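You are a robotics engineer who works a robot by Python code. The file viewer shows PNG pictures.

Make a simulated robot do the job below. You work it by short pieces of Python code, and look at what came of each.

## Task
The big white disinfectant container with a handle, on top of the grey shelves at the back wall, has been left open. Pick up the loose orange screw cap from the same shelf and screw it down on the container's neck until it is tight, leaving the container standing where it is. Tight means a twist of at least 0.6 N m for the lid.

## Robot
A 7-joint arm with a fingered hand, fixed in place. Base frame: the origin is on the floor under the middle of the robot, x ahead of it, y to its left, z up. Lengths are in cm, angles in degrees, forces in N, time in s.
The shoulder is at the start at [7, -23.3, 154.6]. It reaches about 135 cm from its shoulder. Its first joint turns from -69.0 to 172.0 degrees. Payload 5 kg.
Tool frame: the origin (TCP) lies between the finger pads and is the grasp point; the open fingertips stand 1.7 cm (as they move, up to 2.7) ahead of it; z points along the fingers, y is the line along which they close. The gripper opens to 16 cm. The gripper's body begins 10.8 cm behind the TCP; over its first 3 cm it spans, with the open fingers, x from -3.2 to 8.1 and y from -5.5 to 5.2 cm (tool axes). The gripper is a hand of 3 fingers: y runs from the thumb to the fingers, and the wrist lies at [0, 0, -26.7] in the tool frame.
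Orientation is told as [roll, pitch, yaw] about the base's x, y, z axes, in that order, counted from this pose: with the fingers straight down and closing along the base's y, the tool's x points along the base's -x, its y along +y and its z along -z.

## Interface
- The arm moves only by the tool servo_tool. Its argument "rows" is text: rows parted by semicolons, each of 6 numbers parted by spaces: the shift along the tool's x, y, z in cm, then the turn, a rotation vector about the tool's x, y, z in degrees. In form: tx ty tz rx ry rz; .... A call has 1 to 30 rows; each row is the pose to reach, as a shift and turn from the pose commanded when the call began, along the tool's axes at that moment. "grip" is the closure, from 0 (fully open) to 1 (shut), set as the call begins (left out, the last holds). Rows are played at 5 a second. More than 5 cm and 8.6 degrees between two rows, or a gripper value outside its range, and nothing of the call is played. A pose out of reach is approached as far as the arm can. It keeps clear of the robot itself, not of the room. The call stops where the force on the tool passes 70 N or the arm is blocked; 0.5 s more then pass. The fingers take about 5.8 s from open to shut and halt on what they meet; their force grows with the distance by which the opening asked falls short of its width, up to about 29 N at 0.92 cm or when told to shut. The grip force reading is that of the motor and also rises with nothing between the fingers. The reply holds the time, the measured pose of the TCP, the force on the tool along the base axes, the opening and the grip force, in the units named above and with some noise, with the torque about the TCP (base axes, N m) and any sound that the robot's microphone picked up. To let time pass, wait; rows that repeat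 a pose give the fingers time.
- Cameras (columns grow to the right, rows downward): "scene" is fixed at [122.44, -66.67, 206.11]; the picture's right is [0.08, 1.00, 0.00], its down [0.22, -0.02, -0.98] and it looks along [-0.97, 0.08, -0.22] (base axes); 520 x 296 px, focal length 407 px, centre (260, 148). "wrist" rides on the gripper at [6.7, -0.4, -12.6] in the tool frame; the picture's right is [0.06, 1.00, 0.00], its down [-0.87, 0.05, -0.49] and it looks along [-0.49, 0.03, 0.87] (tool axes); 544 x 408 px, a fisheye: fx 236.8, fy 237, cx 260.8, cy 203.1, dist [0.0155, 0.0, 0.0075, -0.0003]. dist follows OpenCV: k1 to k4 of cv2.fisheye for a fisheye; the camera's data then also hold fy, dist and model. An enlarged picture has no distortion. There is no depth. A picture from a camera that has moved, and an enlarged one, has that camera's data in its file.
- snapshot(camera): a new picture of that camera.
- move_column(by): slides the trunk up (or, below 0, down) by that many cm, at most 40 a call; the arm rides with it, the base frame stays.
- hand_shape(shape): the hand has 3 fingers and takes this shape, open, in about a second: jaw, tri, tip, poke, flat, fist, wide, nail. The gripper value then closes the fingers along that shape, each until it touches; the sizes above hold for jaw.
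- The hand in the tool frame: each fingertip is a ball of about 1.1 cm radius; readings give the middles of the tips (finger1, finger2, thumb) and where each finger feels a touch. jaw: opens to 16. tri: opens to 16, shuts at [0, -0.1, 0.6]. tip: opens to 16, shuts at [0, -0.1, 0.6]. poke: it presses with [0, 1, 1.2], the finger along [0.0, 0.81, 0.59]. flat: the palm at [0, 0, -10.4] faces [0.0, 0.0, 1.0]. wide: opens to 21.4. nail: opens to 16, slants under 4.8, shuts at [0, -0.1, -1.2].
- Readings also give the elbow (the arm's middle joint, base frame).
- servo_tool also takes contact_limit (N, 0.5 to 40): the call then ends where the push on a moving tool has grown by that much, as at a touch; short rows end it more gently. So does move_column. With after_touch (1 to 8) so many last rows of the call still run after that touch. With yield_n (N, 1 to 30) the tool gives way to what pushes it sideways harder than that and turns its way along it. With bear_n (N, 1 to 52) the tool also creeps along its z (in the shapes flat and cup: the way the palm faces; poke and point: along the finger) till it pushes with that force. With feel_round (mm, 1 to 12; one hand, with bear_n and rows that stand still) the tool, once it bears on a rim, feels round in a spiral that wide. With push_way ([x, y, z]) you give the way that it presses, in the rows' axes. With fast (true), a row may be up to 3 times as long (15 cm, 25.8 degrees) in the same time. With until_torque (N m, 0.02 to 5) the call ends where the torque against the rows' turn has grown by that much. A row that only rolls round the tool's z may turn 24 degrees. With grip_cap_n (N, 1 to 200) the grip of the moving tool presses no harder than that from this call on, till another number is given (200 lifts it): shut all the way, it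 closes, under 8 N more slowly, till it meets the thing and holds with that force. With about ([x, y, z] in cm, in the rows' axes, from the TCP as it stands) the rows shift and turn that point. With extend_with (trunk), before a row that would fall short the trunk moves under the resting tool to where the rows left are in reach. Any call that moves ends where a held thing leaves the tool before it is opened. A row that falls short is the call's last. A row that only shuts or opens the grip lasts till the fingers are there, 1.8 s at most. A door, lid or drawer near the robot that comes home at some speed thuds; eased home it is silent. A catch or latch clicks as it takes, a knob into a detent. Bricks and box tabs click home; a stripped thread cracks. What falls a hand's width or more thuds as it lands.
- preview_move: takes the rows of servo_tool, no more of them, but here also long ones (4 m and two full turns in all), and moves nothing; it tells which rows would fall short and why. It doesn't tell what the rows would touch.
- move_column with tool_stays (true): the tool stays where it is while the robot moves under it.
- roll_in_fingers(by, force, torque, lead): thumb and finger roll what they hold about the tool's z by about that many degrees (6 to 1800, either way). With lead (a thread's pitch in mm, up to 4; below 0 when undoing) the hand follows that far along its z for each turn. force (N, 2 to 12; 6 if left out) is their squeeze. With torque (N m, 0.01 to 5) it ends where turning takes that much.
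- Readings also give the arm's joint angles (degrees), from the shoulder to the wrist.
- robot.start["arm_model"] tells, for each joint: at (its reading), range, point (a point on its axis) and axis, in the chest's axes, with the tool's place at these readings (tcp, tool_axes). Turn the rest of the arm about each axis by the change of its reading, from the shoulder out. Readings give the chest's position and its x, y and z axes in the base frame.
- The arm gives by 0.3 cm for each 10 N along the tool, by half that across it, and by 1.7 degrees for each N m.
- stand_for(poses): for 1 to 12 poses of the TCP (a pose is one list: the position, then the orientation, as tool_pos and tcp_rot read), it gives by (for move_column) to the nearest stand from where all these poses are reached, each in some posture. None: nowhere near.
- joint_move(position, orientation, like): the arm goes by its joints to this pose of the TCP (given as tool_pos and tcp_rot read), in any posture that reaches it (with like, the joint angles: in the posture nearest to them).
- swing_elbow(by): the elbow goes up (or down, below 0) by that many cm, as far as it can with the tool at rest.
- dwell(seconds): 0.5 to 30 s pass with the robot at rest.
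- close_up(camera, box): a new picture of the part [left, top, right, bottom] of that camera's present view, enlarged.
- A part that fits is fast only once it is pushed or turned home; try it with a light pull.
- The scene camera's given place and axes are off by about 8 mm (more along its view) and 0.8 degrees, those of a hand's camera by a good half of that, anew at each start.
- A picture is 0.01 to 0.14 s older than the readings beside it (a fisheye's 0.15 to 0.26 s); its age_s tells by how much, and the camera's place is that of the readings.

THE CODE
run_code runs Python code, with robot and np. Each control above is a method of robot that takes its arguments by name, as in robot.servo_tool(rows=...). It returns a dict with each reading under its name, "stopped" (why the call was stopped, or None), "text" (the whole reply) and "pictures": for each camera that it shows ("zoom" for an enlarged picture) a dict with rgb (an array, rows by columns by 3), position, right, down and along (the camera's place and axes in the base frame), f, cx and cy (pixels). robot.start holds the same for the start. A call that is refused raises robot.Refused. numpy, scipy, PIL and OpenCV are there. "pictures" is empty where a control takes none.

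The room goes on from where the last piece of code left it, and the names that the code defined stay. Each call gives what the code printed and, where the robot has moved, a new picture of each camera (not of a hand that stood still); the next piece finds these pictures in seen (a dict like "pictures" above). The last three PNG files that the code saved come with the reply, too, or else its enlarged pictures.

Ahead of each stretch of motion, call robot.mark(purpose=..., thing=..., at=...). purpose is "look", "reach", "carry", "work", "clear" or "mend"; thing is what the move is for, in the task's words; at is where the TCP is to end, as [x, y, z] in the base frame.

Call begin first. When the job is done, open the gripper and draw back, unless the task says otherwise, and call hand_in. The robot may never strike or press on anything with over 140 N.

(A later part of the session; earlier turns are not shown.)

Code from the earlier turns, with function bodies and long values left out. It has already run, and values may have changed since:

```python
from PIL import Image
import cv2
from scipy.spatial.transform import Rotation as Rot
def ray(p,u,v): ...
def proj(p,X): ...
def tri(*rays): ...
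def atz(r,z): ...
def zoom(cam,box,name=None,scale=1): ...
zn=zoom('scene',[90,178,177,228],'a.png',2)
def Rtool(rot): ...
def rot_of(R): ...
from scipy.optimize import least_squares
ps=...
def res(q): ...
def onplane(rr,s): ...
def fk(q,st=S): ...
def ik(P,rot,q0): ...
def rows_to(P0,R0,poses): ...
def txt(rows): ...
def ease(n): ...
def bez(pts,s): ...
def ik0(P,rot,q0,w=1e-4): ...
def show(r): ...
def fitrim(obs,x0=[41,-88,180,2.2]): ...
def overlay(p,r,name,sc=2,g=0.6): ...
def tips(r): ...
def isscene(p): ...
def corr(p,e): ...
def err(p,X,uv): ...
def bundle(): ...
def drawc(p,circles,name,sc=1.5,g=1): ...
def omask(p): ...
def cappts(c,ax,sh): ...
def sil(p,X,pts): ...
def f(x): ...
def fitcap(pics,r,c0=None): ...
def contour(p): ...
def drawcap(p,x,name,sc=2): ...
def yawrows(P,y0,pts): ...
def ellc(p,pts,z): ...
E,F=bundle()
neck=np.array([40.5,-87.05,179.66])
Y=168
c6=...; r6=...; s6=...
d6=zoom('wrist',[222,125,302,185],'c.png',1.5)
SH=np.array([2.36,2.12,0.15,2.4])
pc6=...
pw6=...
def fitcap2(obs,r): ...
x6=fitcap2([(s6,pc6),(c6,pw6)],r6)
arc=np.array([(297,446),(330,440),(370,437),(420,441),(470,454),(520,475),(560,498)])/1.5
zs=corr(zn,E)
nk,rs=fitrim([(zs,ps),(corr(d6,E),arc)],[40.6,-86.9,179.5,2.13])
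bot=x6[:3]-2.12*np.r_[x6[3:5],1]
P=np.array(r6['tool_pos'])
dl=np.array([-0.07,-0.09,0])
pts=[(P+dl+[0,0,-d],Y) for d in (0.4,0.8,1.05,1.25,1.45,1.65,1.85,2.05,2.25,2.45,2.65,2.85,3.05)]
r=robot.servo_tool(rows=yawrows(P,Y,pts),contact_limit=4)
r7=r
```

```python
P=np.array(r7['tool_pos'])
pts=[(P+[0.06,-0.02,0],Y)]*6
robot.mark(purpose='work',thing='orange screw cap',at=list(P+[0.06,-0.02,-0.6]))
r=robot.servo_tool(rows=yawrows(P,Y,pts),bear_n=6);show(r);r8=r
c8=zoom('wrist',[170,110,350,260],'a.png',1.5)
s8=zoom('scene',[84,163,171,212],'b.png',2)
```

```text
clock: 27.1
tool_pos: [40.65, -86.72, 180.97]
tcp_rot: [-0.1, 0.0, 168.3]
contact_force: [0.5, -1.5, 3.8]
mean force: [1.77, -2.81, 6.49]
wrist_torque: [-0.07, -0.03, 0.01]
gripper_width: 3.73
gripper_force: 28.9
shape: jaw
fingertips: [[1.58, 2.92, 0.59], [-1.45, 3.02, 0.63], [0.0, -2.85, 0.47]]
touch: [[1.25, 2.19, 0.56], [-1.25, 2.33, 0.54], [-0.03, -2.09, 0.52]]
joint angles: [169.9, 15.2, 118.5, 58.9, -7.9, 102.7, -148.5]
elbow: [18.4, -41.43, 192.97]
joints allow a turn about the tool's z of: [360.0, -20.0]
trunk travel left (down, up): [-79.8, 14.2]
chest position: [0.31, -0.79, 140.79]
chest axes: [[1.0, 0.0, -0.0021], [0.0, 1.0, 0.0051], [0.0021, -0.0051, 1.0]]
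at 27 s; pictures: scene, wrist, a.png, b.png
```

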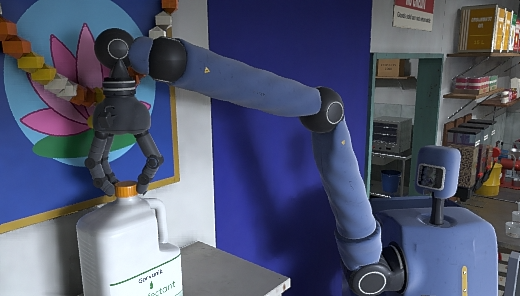

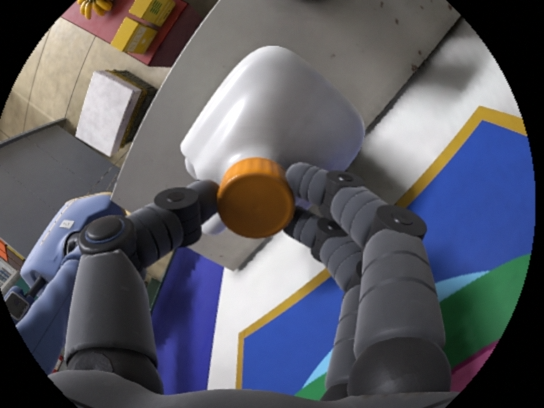

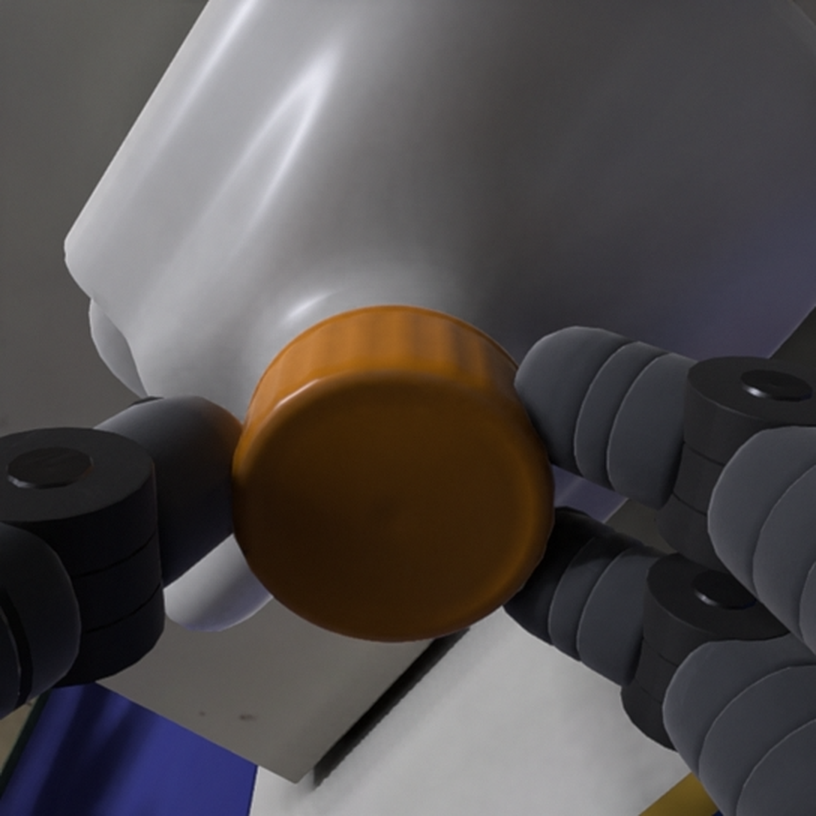

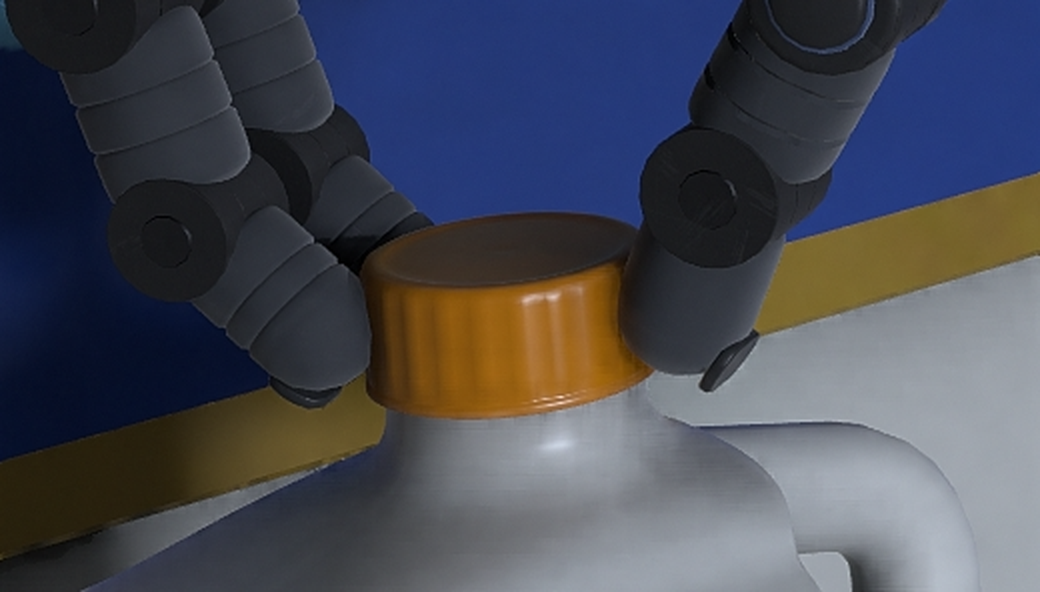

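```python
ref=zoom('scene',[60,170,280,296])
robot.mark(purpose='work',thing='orange screw cap',at=[40.6,-86.9,180.7])
rows='; '.join('0 0.04 0 0 0 %g'%a for a in np.arange(12,169,12))
try:
    r=robot.servo_tool(rows=rows,bear_n=6,until_torque=0.35,about=[0,0.22,0]);show(r);r9=r
except robot.Refused as e: print('refused',e)
c9=zoom('wrist',[170,110,350,260],'a.png',1.5)
s9=zoom('scene',[84,163,171,212],'b.png',2)
```

```text
clock: 30.4
tool_pos: [40.39, -87.15, 180.79]
tcp_rot: [-0.2, 0.0, 0.0]
contact_force: [1.1, 2.6, 6.7]
wrist_torque: [0.01, 0.02, 0.06]
gripper_width: 3.73
gripper_force: 29.1
shape: jaw
fingertips: [[1.58, 2.92, 0.59], [-1.49, 2.89, 0.57], [0.01, -3.0, 0.5]]
touch: [[1.31, 2.2, 0.6], [-1.22, 2.2, 0.53], [0.09, -2.06, 0.49]]
joint angles: [155.2, 16.1, 103.4, 51.2, -52.4, 116.4, -35.4]
elbow: [30.18, -42.2, 188.45]
joints allow a turn about the tool's z of: [200.0, -190.0]
trunk travel left (down, up): [-79.8, 14.2]
chest position: [0.37, -0.63, 140.85]
chest axes: [[1.0, 0.0001, -0.0026], [-0.0001, 1.0, 0.0044], [0.0026, -0.0044, 1.0]]
at 30 s; pictures: scene, wrist, a.png, b.png
```

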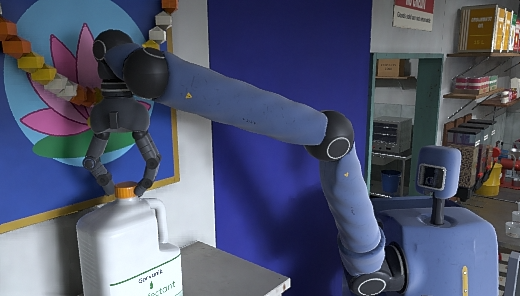

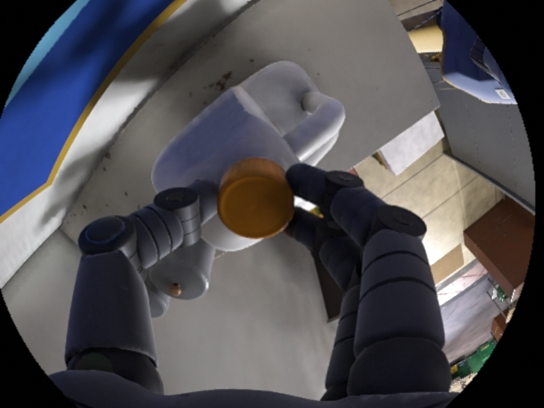

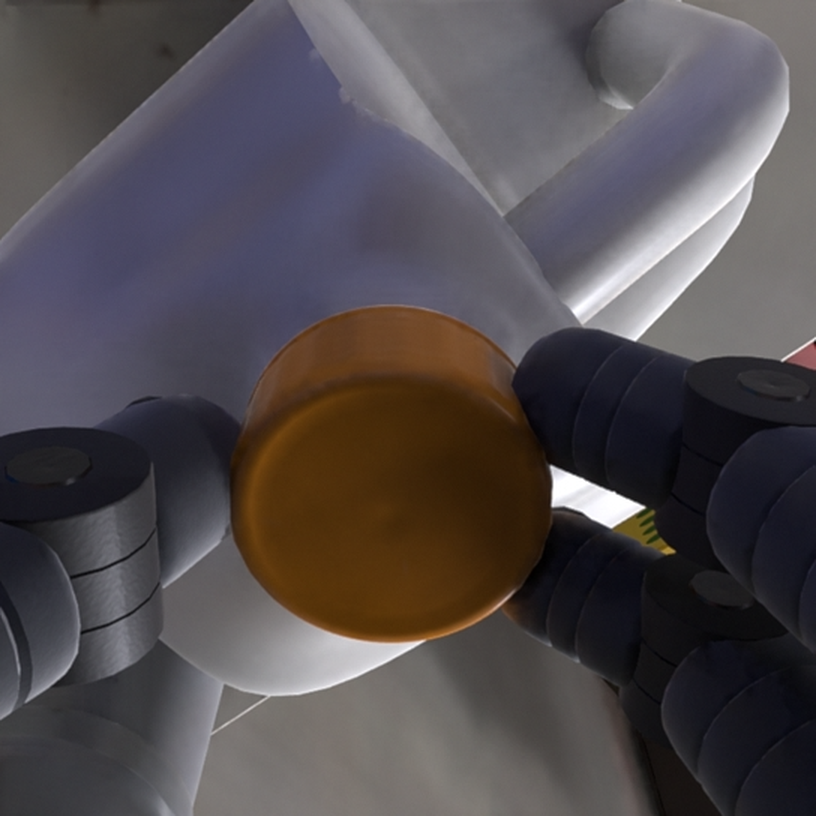

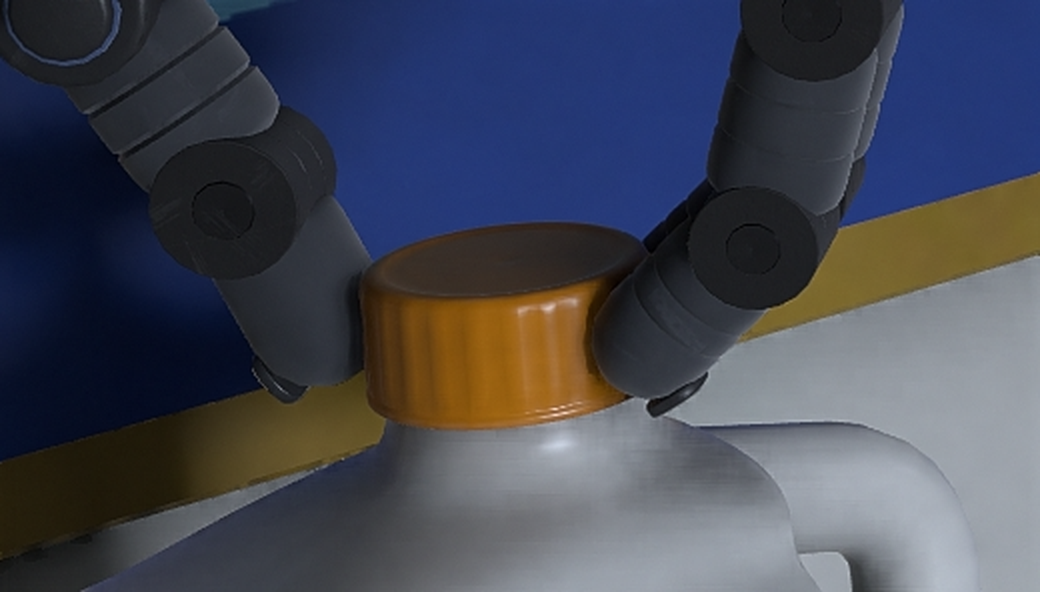

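```python
rows='; '.join('-0.02 0.04 0 0 0 %g'%a for a in np.arange(12,181,12))
pv=robot.preview_move(rows=rows);print(pv['text'])
if 'every row' in pv['text']:
    robot.mark(purpose='work',thing='orange screw cap',at=[40.5,-86.7,180.6])
    r=robot.servo_tool(rows=rows,bear_n=6,until_torque=0.3,about=[0,0.22,0]);show(r);r10=r
    c10=zoom('wrist',[170,110,350,260],'a.png',1.5)
    s10=zoom('scene',[84,163,171,212],'b.png',2)
```

```text
every row is in reach
fingertips at the last pose, as now bent (base frame): [[42.1, -90.1, 180.0], [39.1, -90.1, 180.0], [40.6, -84.2, 180.1]]
clock: 32.6
tool_pos: [40.27, -86.86, 180.72]
tcp_rot: [-0.3, 0.2, -88.3]
contact_force: [0.6, 0.9, 0.6]
wrist_torque: [-0.01, 0.01, -0.05]
gripper_width: 3.68
gripper_force: 29.1
shape: jaw
fingertips: [[1.58, 2.92, 0.59], [-1.49, 2.89, 0.57], [0.01, -3.0, 0.5]]
touch: [[1.12, 2.23, 0.63], [-1.22, 2.22, 0.59], [-0.06, -2.05, 0.45]]
joint angles: [157.3, 15.4, 106.3, 52.8, -48.4, 113.5, 58.8]
elbow: [28.63, -41.29, 189.59]
joints allow a turn about the tool's z of: [110.0, -280.0]
trunk travel left (down, up): [-79.9, 14.1]
chest position: [0.36, -0.67, 140.76]
chest axes: [[1.0, 0.0002, -0.0023], [-0.0002, 1.0, 0.0052], [0.0023, -0.0052, 1.0]]
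stopped in row 9: the torque grew by the amount asked; the commanded pose is now the measured one
at 33 s; pictures: scene, wrist, a.png, b.png
```

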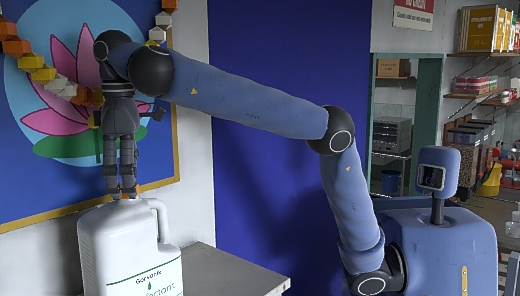

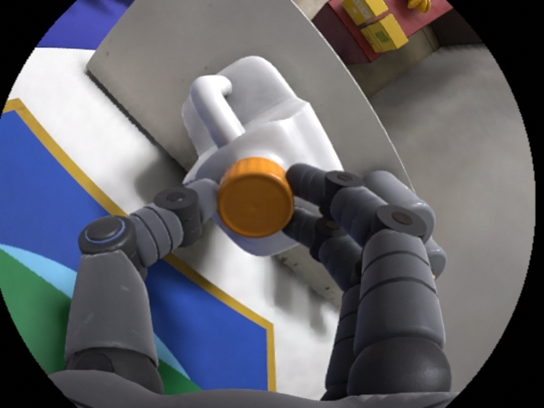

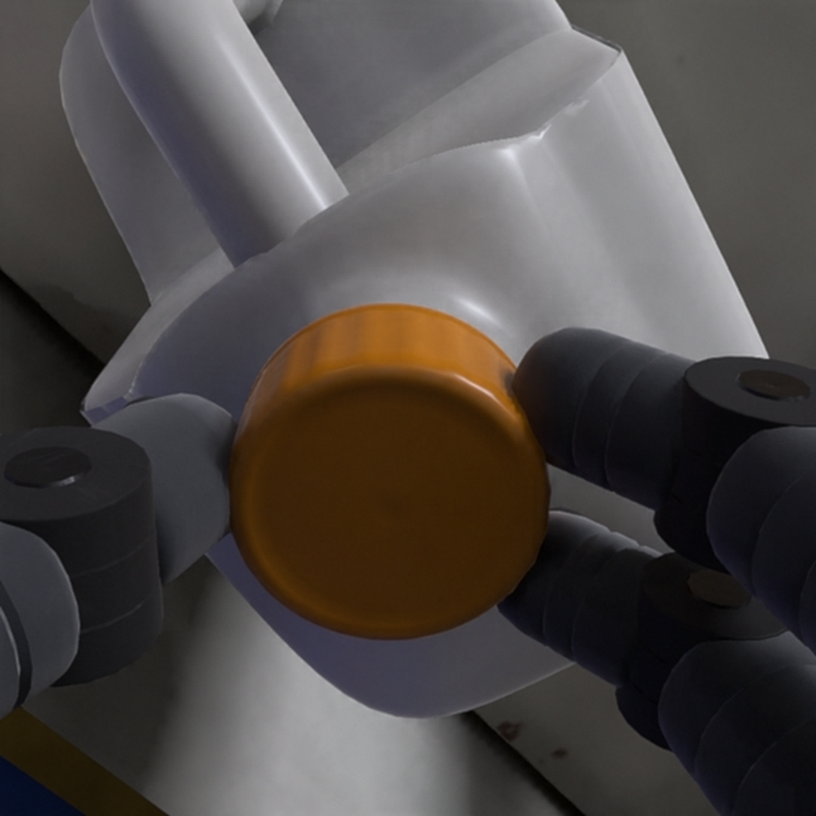

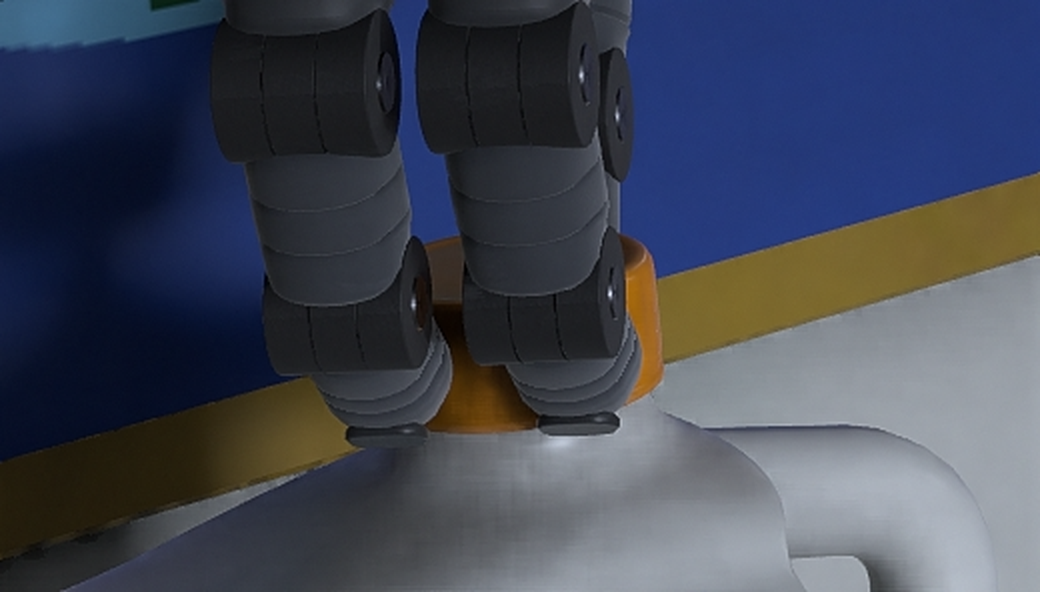

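```python
now=zoom('scene',[60,170,280,296])
Image.fromarray(np.vstack([ref['rgb'],now['rgb']])).resize((1040,1184),Image.BICUBIC).save('a.png')
def contturn(now):
    out=[]
    for X in (F['drop'],F['label']):
        uv=proj(corr(ref,E),X);u,v=np.round(uv).astype(int)
        T=ref['rgb'][v-10:v+10,u-14:u+(14 if X is F['drop'] else -1)];A=now['rgb'][v-22:min(v+22,296),u-44:u+44]
        m=cv2.matchTemplate(cv2.resize(A,None,fx=4,fy=4),cv2.resize(T,None,fx=4,fy=4),cv2.TM_CCOEFF_NORMED);_,q,_,l=cv2.minMaxLoc(m)
        d=np.array(l)/4-[30,12]
        an=np.arange(-30,30,.1);e=[np.linalg.norm(proj(corr(ref,E),neck+Rot.from_euler('z',-a,degrees=True).apply(X-neck))-uv-d) for a in an]
        out.append((d,round(q,2),round(an[np.argmin(e)],1),round(min(e),1)))
    print(out)
contturn(now)
```

```text
[(array([-4.25,  1.5 ]), 0.98, np.float64(3.6), np.float64(0.4)), (array([1., 2.]), 0.98, np.float64(2.4), np.float64(0.8))]
at 33 s; pictures: a.png
```

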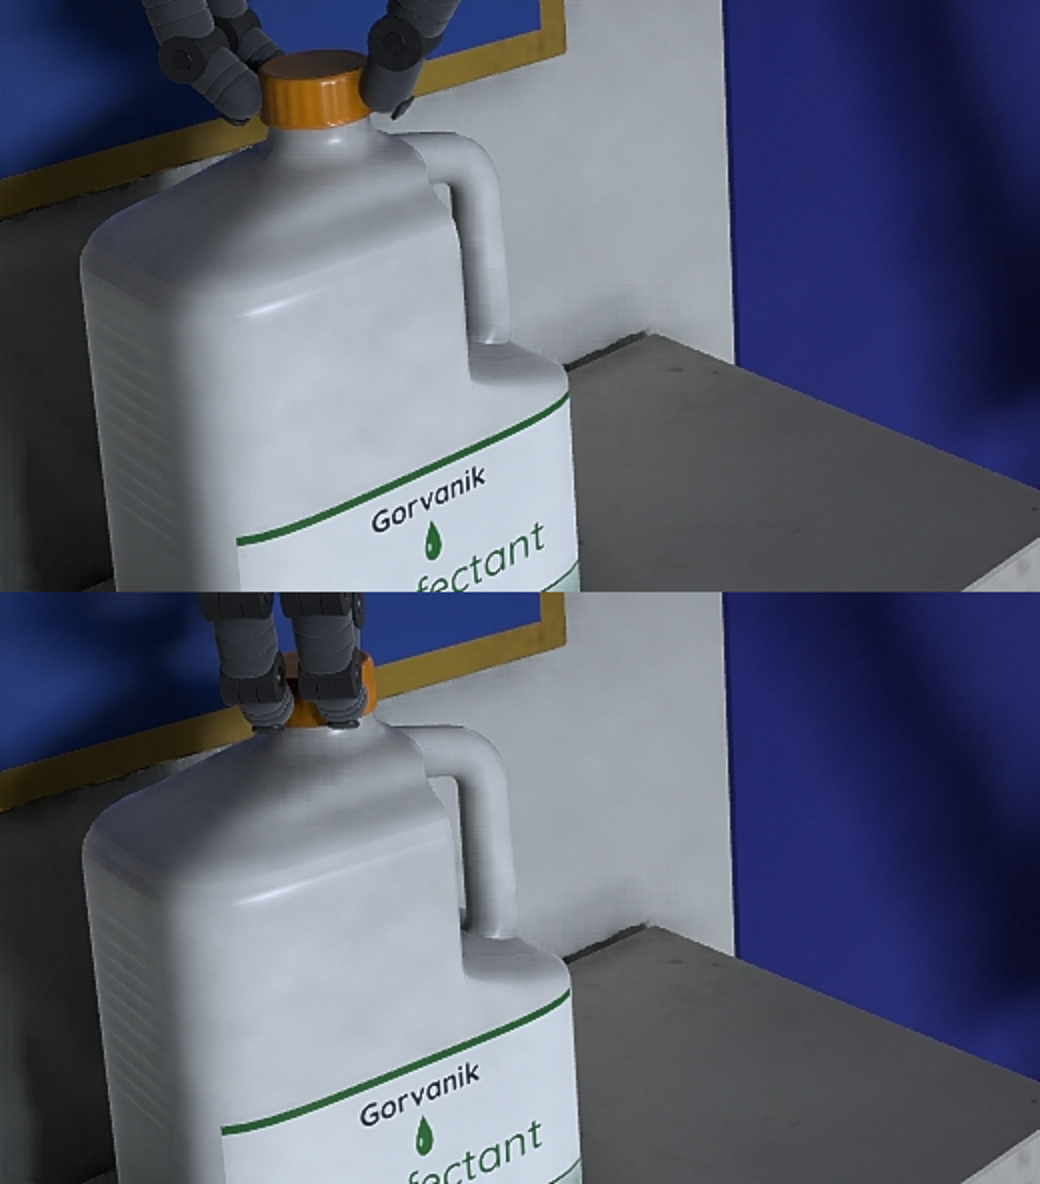

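```python
ang=[0,0,0.5]+list(np.arange(1.5,12.6,1.0))
rows='; '.join('0 0 0 0 0 %g'%a for a in ang)
robot.mark(purpose='work',thing='orange screw cap',at=[40.3,-86.85,180.6])
r=robot.servo_tool(rows=rows,bear_n=18,until_torque=0.85,about=[0,0.2,0]);show(r);r11=r
c11=zoom('wrist',[170,110,350,260],'a.png',1.5)
s11=zoom('scene',[84,163,171,212],'b.png',2)
contturn(zoom('scene',[60,170,280,296]))
```

```text
clock: 37.8
tool_pos: [40.42, -86.81, 180.71]
tcp_rot: [0.0, -0.1, -99.1]
contact_force: [0.4, 2.0, 16.9]
wrist_torque: [-0.02, -0.15, 0.75]
gripper_width: 3.89
gripper_force: 29.1
shape: jaw
fingertips: [[1.47, 2.88, 0.46], [-1.51, 3.05, 0.49], [-0.05, -2.95, 0.44]]
touch: [[1.09, 2.28, 0.47], [-1.34, 2.31, 0.49], [0.11, -2.16, 0.38]]
joint angles: [155.4, 15.7, 103.8, 52.2, -52.7, 115.8, 63.8]
elbow: [29.54, -42.08, 188.76]
joints allow a turn about the tool's z of: [100.0, -290.0]
trunk travel left (down, up): [-79.9, 14.1]
chest position: [0.34, -0.47, 140.85]
chest axes: [[1.0, 0.0, -0.0022], [0.0, 1.0, 0.0033], [0.0022, -0.0033, 1.0]]
[(array([-8.75,  4.5 ]), 0.98, np.float64(7.7), np.float64(0.6)), (array([2.25, 5.75]), 0.97, np.float64(6.5), np.float64(2.0))]
at 38 s; pictures: scene, wrist, a.png, b.png
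```

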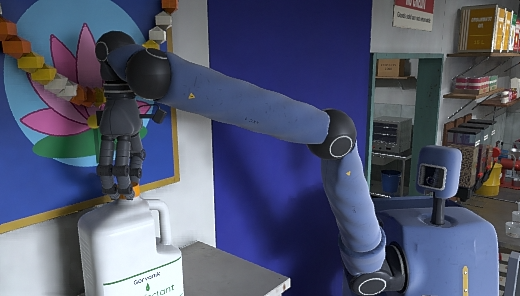

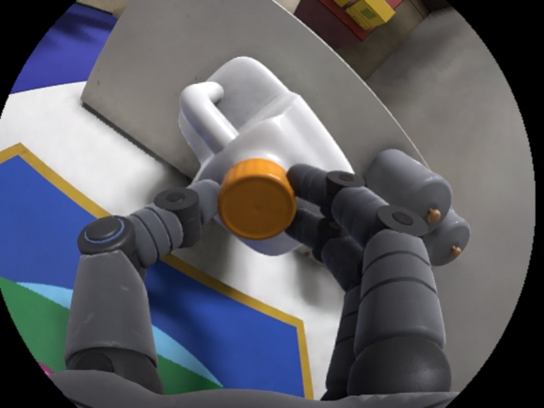

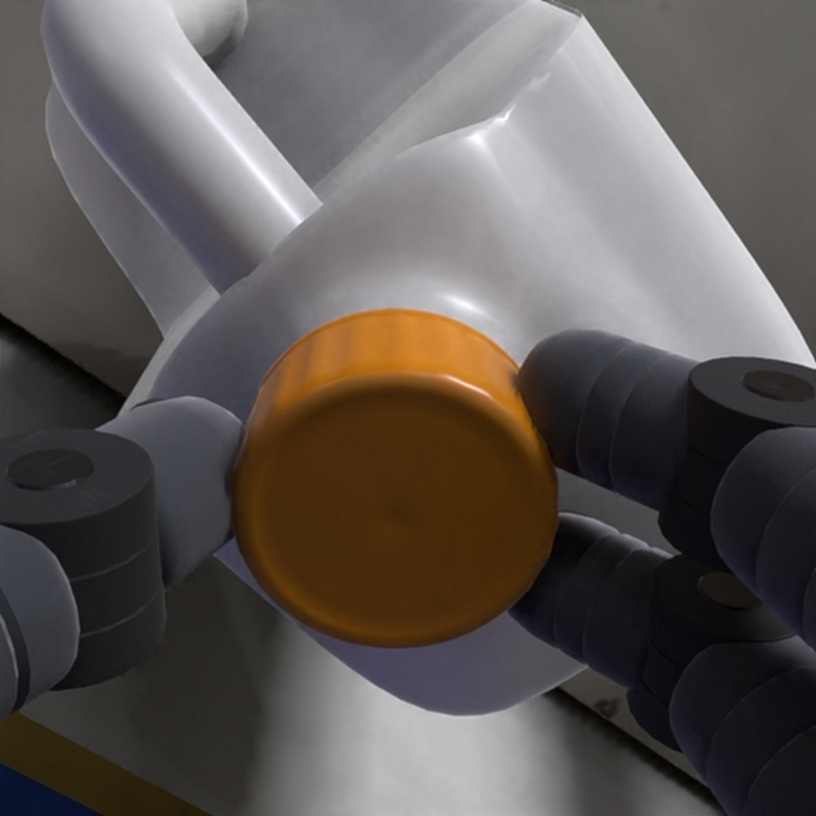

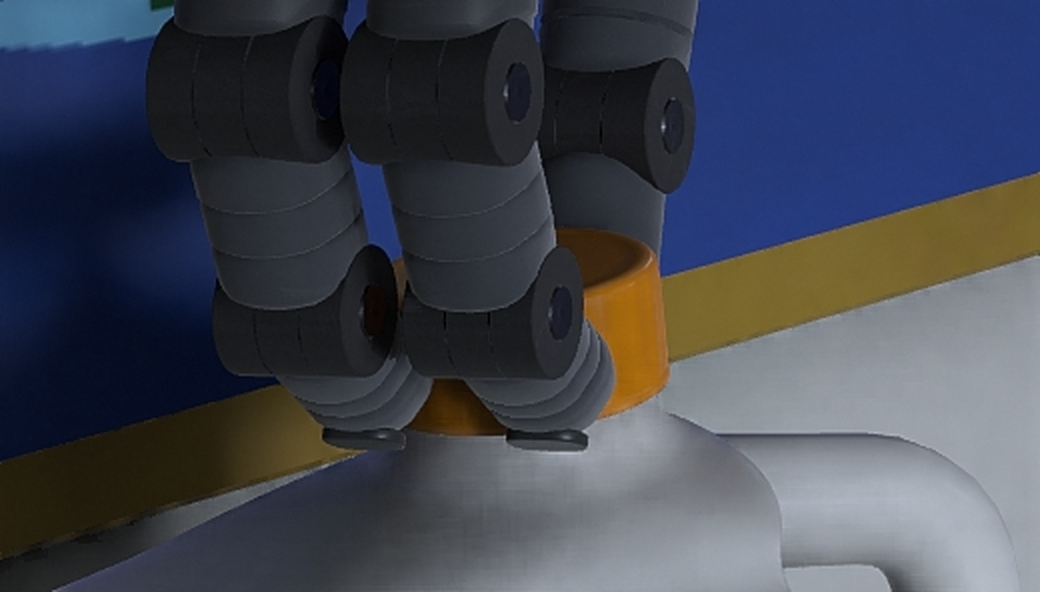

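```python
p11=np.array([(560,228),(590,229),(625,236),(648,248),(657,262),(662,310),(668,372),(660,391),(635,407),(615,414),(490,435),(450,435),(425,433),(398,260)])/2
w11=np.array([(395,309),(340,317),(290,345),(255,395),(233,480),(243,545),(280,603),(330,636),(392,647),(450,637),(505,605),(543,555),(558,495),(460,322),(505,355)])/1.5
x11=fitcap2([(s11,p11),(c11,w11)],r11)
p9=np.array([(362,280),(375,262),(420,240),(480,226),(555,222),(610,228),(640,241),(368,402),(385,418),(420,427),(470,429),(530,424),(590,412),(625,400)])/2
x9=fitcap2([(s9,p9)],r9)
p8=np.array([(363,268),(380,248),(430,226),(480,215),(545,211),(600,215),(634,226),(368,392),(385,408),(420,416),(470,418),(530,413),(590,402),(630,387),(652,372)])/2
x8=fitcap2([(s8,p8)],r8)
drawcap(s11,np.r_[x11[:3]+x11[5:8],x11[3:5]],'a.png')
```

```text
top [ 40.67 -86.83 180.95] scene off [-0.13 -0.09  0.22] tilt base [0.56 0.42] | tool [ 0.02  0.25 -0.24] [0.41 0.49] [ 0.01  0.02  0.   -0.01 -0.01 -0.01 -0.01  0.01  0.01 -0.01 -0.02 -0.01 -0.   -0.04 -0.    0.01  0.02  0.01 -0.01 -0.07 -0.01  0.04  0.04  0.01
 -0.02 -0.04  0.01  0.01 -0.02 -0.02 -0.01  0.03]
top [ 39.74 -87.24 181.04] scene off [ 0.  0. -0.] tilt base [1.06 0.16] | tool [ 0.65 -0.09 -0.25] [-1.06 -0.04] [-0.03 -0.    0.01  0.02 -0.   -0.   -0.    0.01  0.02  0.01 -0.01 -0.02 -0.01  0.01  0.    0.   -0.  ]
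top [ 39.86 -87.19 181.27] scene off [ 0. -0. -0.] tilt base [1.11 0.18] | tool [-0.68  0.62 -0.3 ] [ 1.05 -0.5 ] [-0.03 -0.01  0.01  0.02 -0.   -0.   -0.01  0.01  0.03  0.01 -0.02 -0.03  0.    0.01  0.    0.   -0.   -0.  ]
at 38 s; pictures: a.png
```

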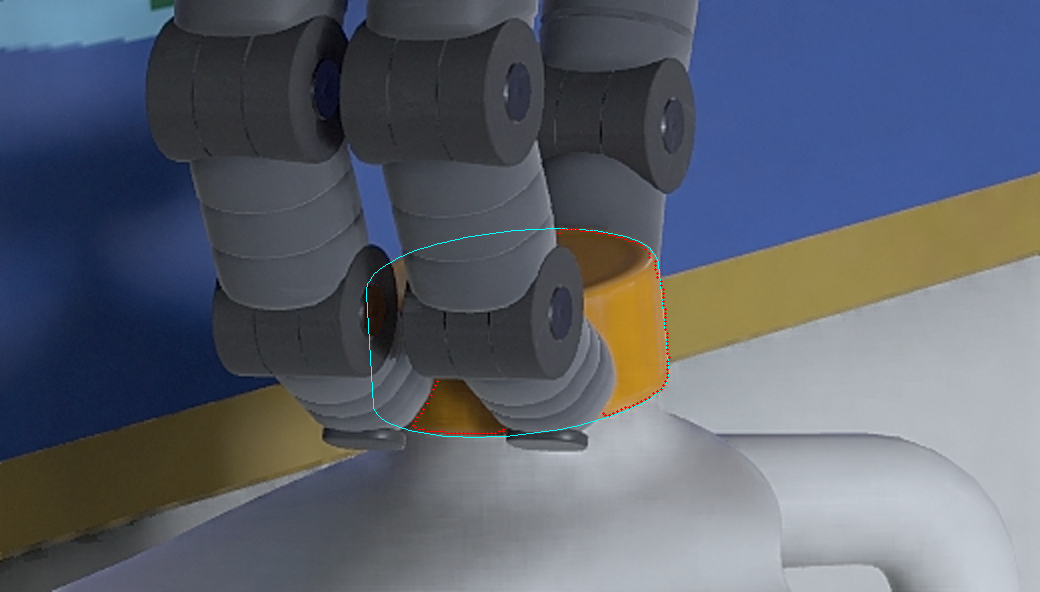

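```python
ang=[0,0,0.3,1,2,3,4,5]
rows='; '.join('0 0 0 0 0 %g'%a for a in ang)
robot.mark(purpose='work',thing='orange screw cap',at=[40.4,-86.8,180.65])
r=robot.servo_tool(rows=rows,bear_n=29,until_torque=0.35,about=[0,0.22,0]);show(r);r12=r
c12=zoom('wrist',[170,110,350,260],'a.png',1.5)
s12=zoom('scene',[84,163,171,212],'b.png',2)
contturn(zoom('scene',[60,170,280,296]))
```

```text
clock: 39.8
tool_pos: [40.29, -86.69, 180.66]
tcp_rot: [0.2, -0.2, -104.2]
contact_force: [-0.1, 0.0, 28.9]
wrist_torque: [-0.02, -0.21, 0.93]
gripper_width: 4.02
gripper_force: 29.0
shape: jaw
fingertips: [[1.47, 2.88, 0.46], [-1.55, 3.13, 0.47], [-0.05, -2.95, 0.44]]
touch: [[1.09, 2.24, 0.51], [-1.34, 2.45, 0.48], [0.16, -2.02, 0.35]]
joint angles: [154.8, 15.9, 102.9, 51.9, -53.8, 116.7, 67.0]
elbow: [30.46, -42.55, 188.33]
joints allow a turn about the tool's z of: [100.0, -290.0]
trunk travel left (down, up): [-79.9, 14.1]
chest position: [0.23, -0.35, 140.93]
chest axes: [[1.0, 0.0, -0.0016], [0.0, 1.0, 0.0028], [0.0016, -0.0028, 1.0]]
[(array([-8.75,  4.5 ]), 0.98, np.float64(7.7), np.float64(0.6)), (array([2.25, 5.75]), 0.97, np.float64(6.5), np.float64(2.0))]
at 40 s; pictures: scene, wrist, a.png, b.png
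```

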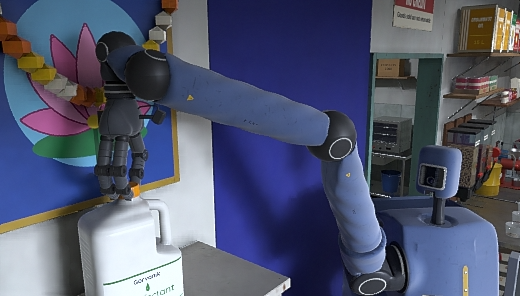

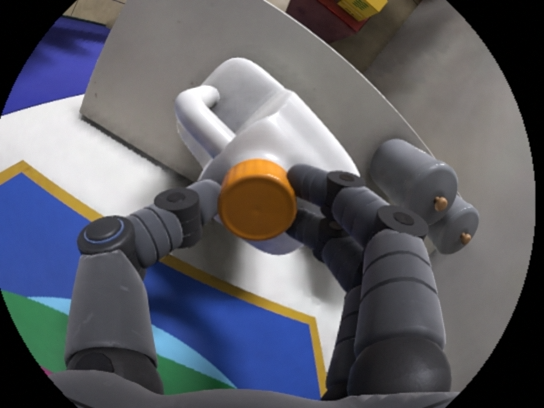

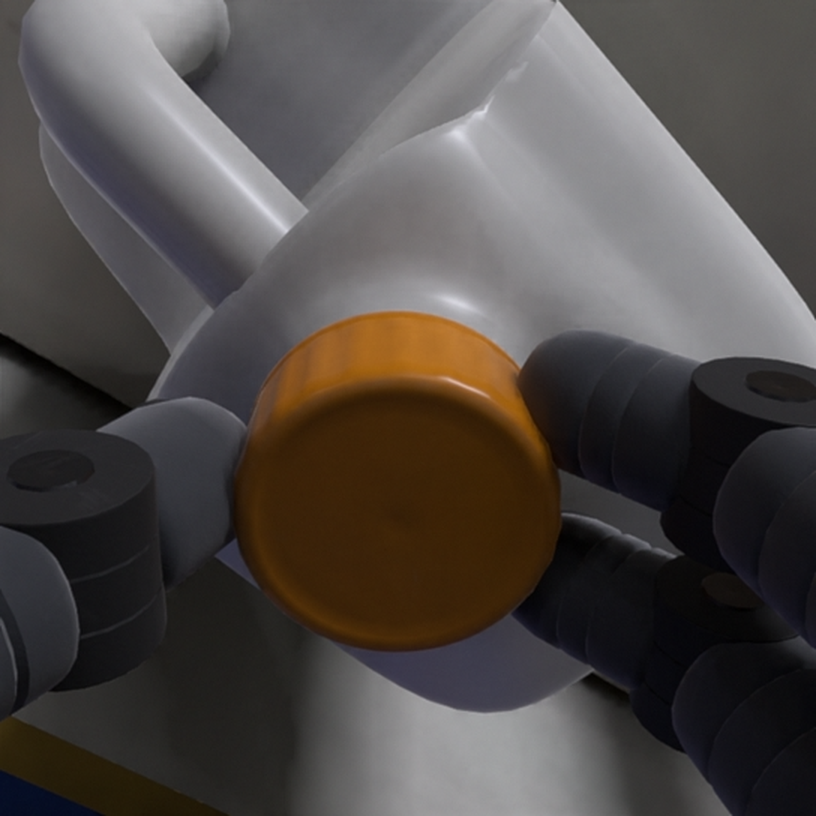

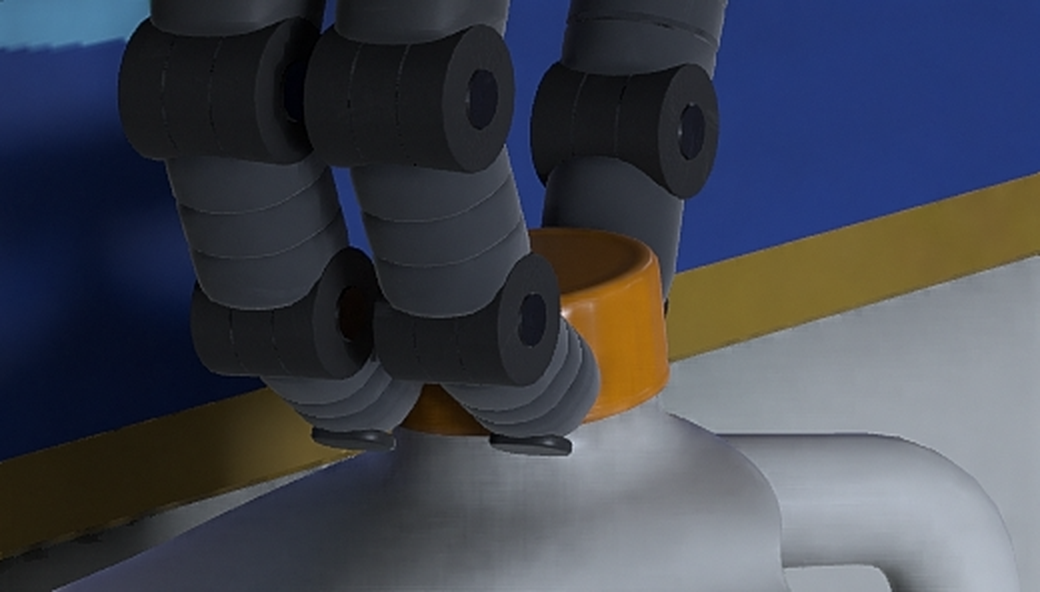

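```python
robot.mark(purpose='clear',thing='orange screw cap',at=[48,-72,187])
r=robot.servo_tool(rows='0 0 -0.3 0 0 -1.3; 0 0 -0.8 0 0 -1.8');print(r['tool_pos'],r['tcp_rot'],r['contact_force'],r['wrist_torque'])
P=np.array(r['tool_pos']);y0=r['tcp_rot'][2]
pts=[(P,y0)]*3+[(bez([P,P+[0,0,6],P+[1,2,6.3],[48,-72,187]],s),y0) for s in ease(12)]
rows=yawrows(P,y0,pts)
pv=robot.preview_move(rows=rows);print(pv['text'])
if 'every row' in pv['text']:
    r=robot.servo_tool(rows=rows,grip=0.3);show(r)
    s13=zoom('scene',[84,163,171,212],'b.png',2)
    now=zoom('scene',[60,170,280,296],'a.png',2);contturn(now)
```

```text
[40.43, -86.85, 180.66] [0.1, 0.3, -103.1] [-2.4, 2.9, 10.9] [-0.01, -0.12, 0.64]
every row is in reach
fingertips at the last pose, as now bent (base frame): [[51.4, -71.4, 186.0], [50.7, -74.4, 186.0], [45.4, -71.5, 186.1]]
clock: 46.3
tool_pos: [48.13, -72.17, 186.38]
tcp_rot: [-0.1, -0.1, -104.1]
contact_force: [-0.6, 0.9, -0.1]
wrist_torque: [0.01, -0.01, -0.01]
gripper_width: 10.87
gripper_force: 0.1
shape: jaw
fingertips: [[1.51, 6.54, 0.56], [-1.49, 6.6, 0.6], [0.09, -6.73, 0.45]]
joint angles: [159.9, 3.9, 115.4, 58.3, -41.9, 115.0, 91.5]
elbow: [27.54, -30.6, 192.73]
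joints allow a turn about the tool's z of: [80.0, -300.0]
trunk travel left (down, up): [-79.9, 14.1]
chest position: [0.49, -0.48, 140.73]
chest axes: [[1.0, -0.0001, -0.0032], [0.0001, 1.0, 0.0037], [0.0032, -0.0037, 1.0]]
[(array([-9.  ,  4.75]), 0.98, np.float64(7.9), np.float64(0.7)), (array([2., 6.]), 0.97, np.float64(6.7), np.float64(1.8))]
at 46 s; pictures: scene, wrist, b.png, a.png
```

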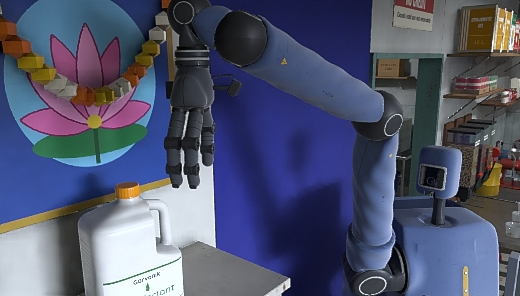

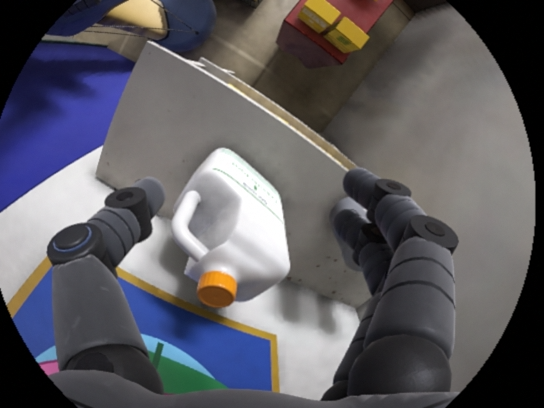

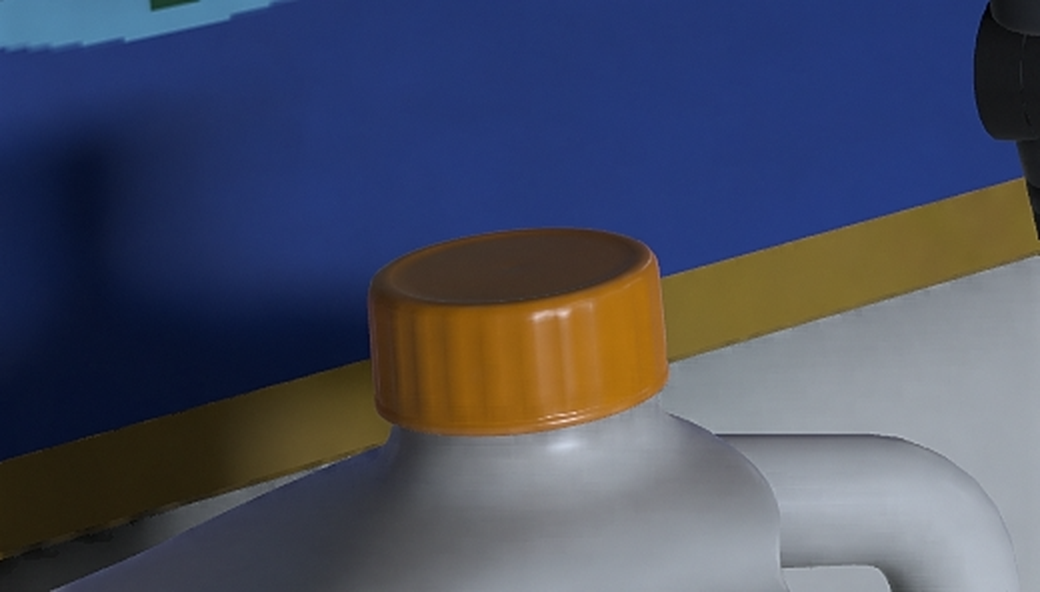

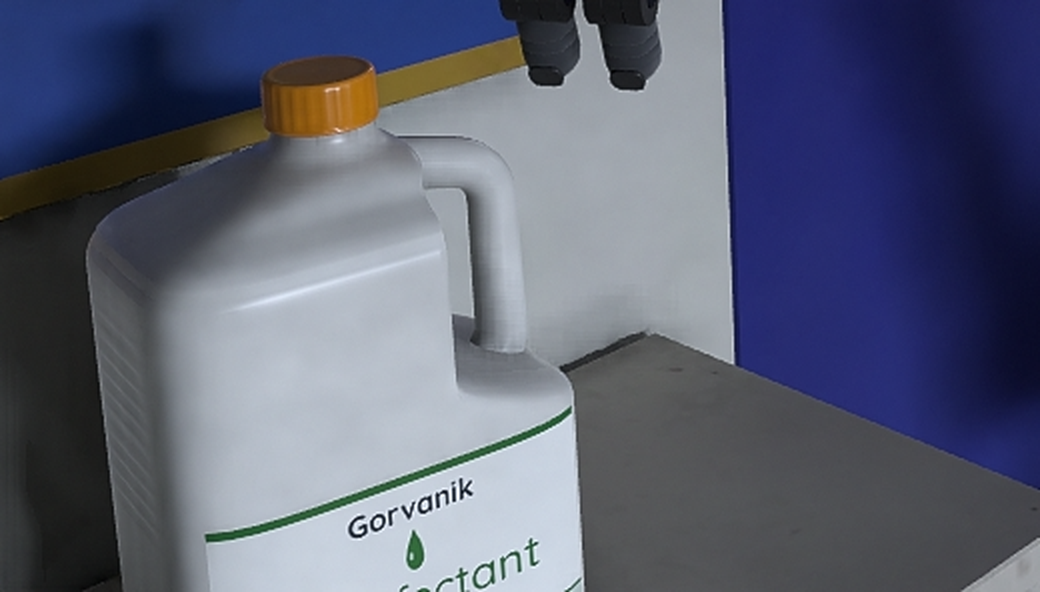

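Request:
hand_in()

```text
Handed in.
```

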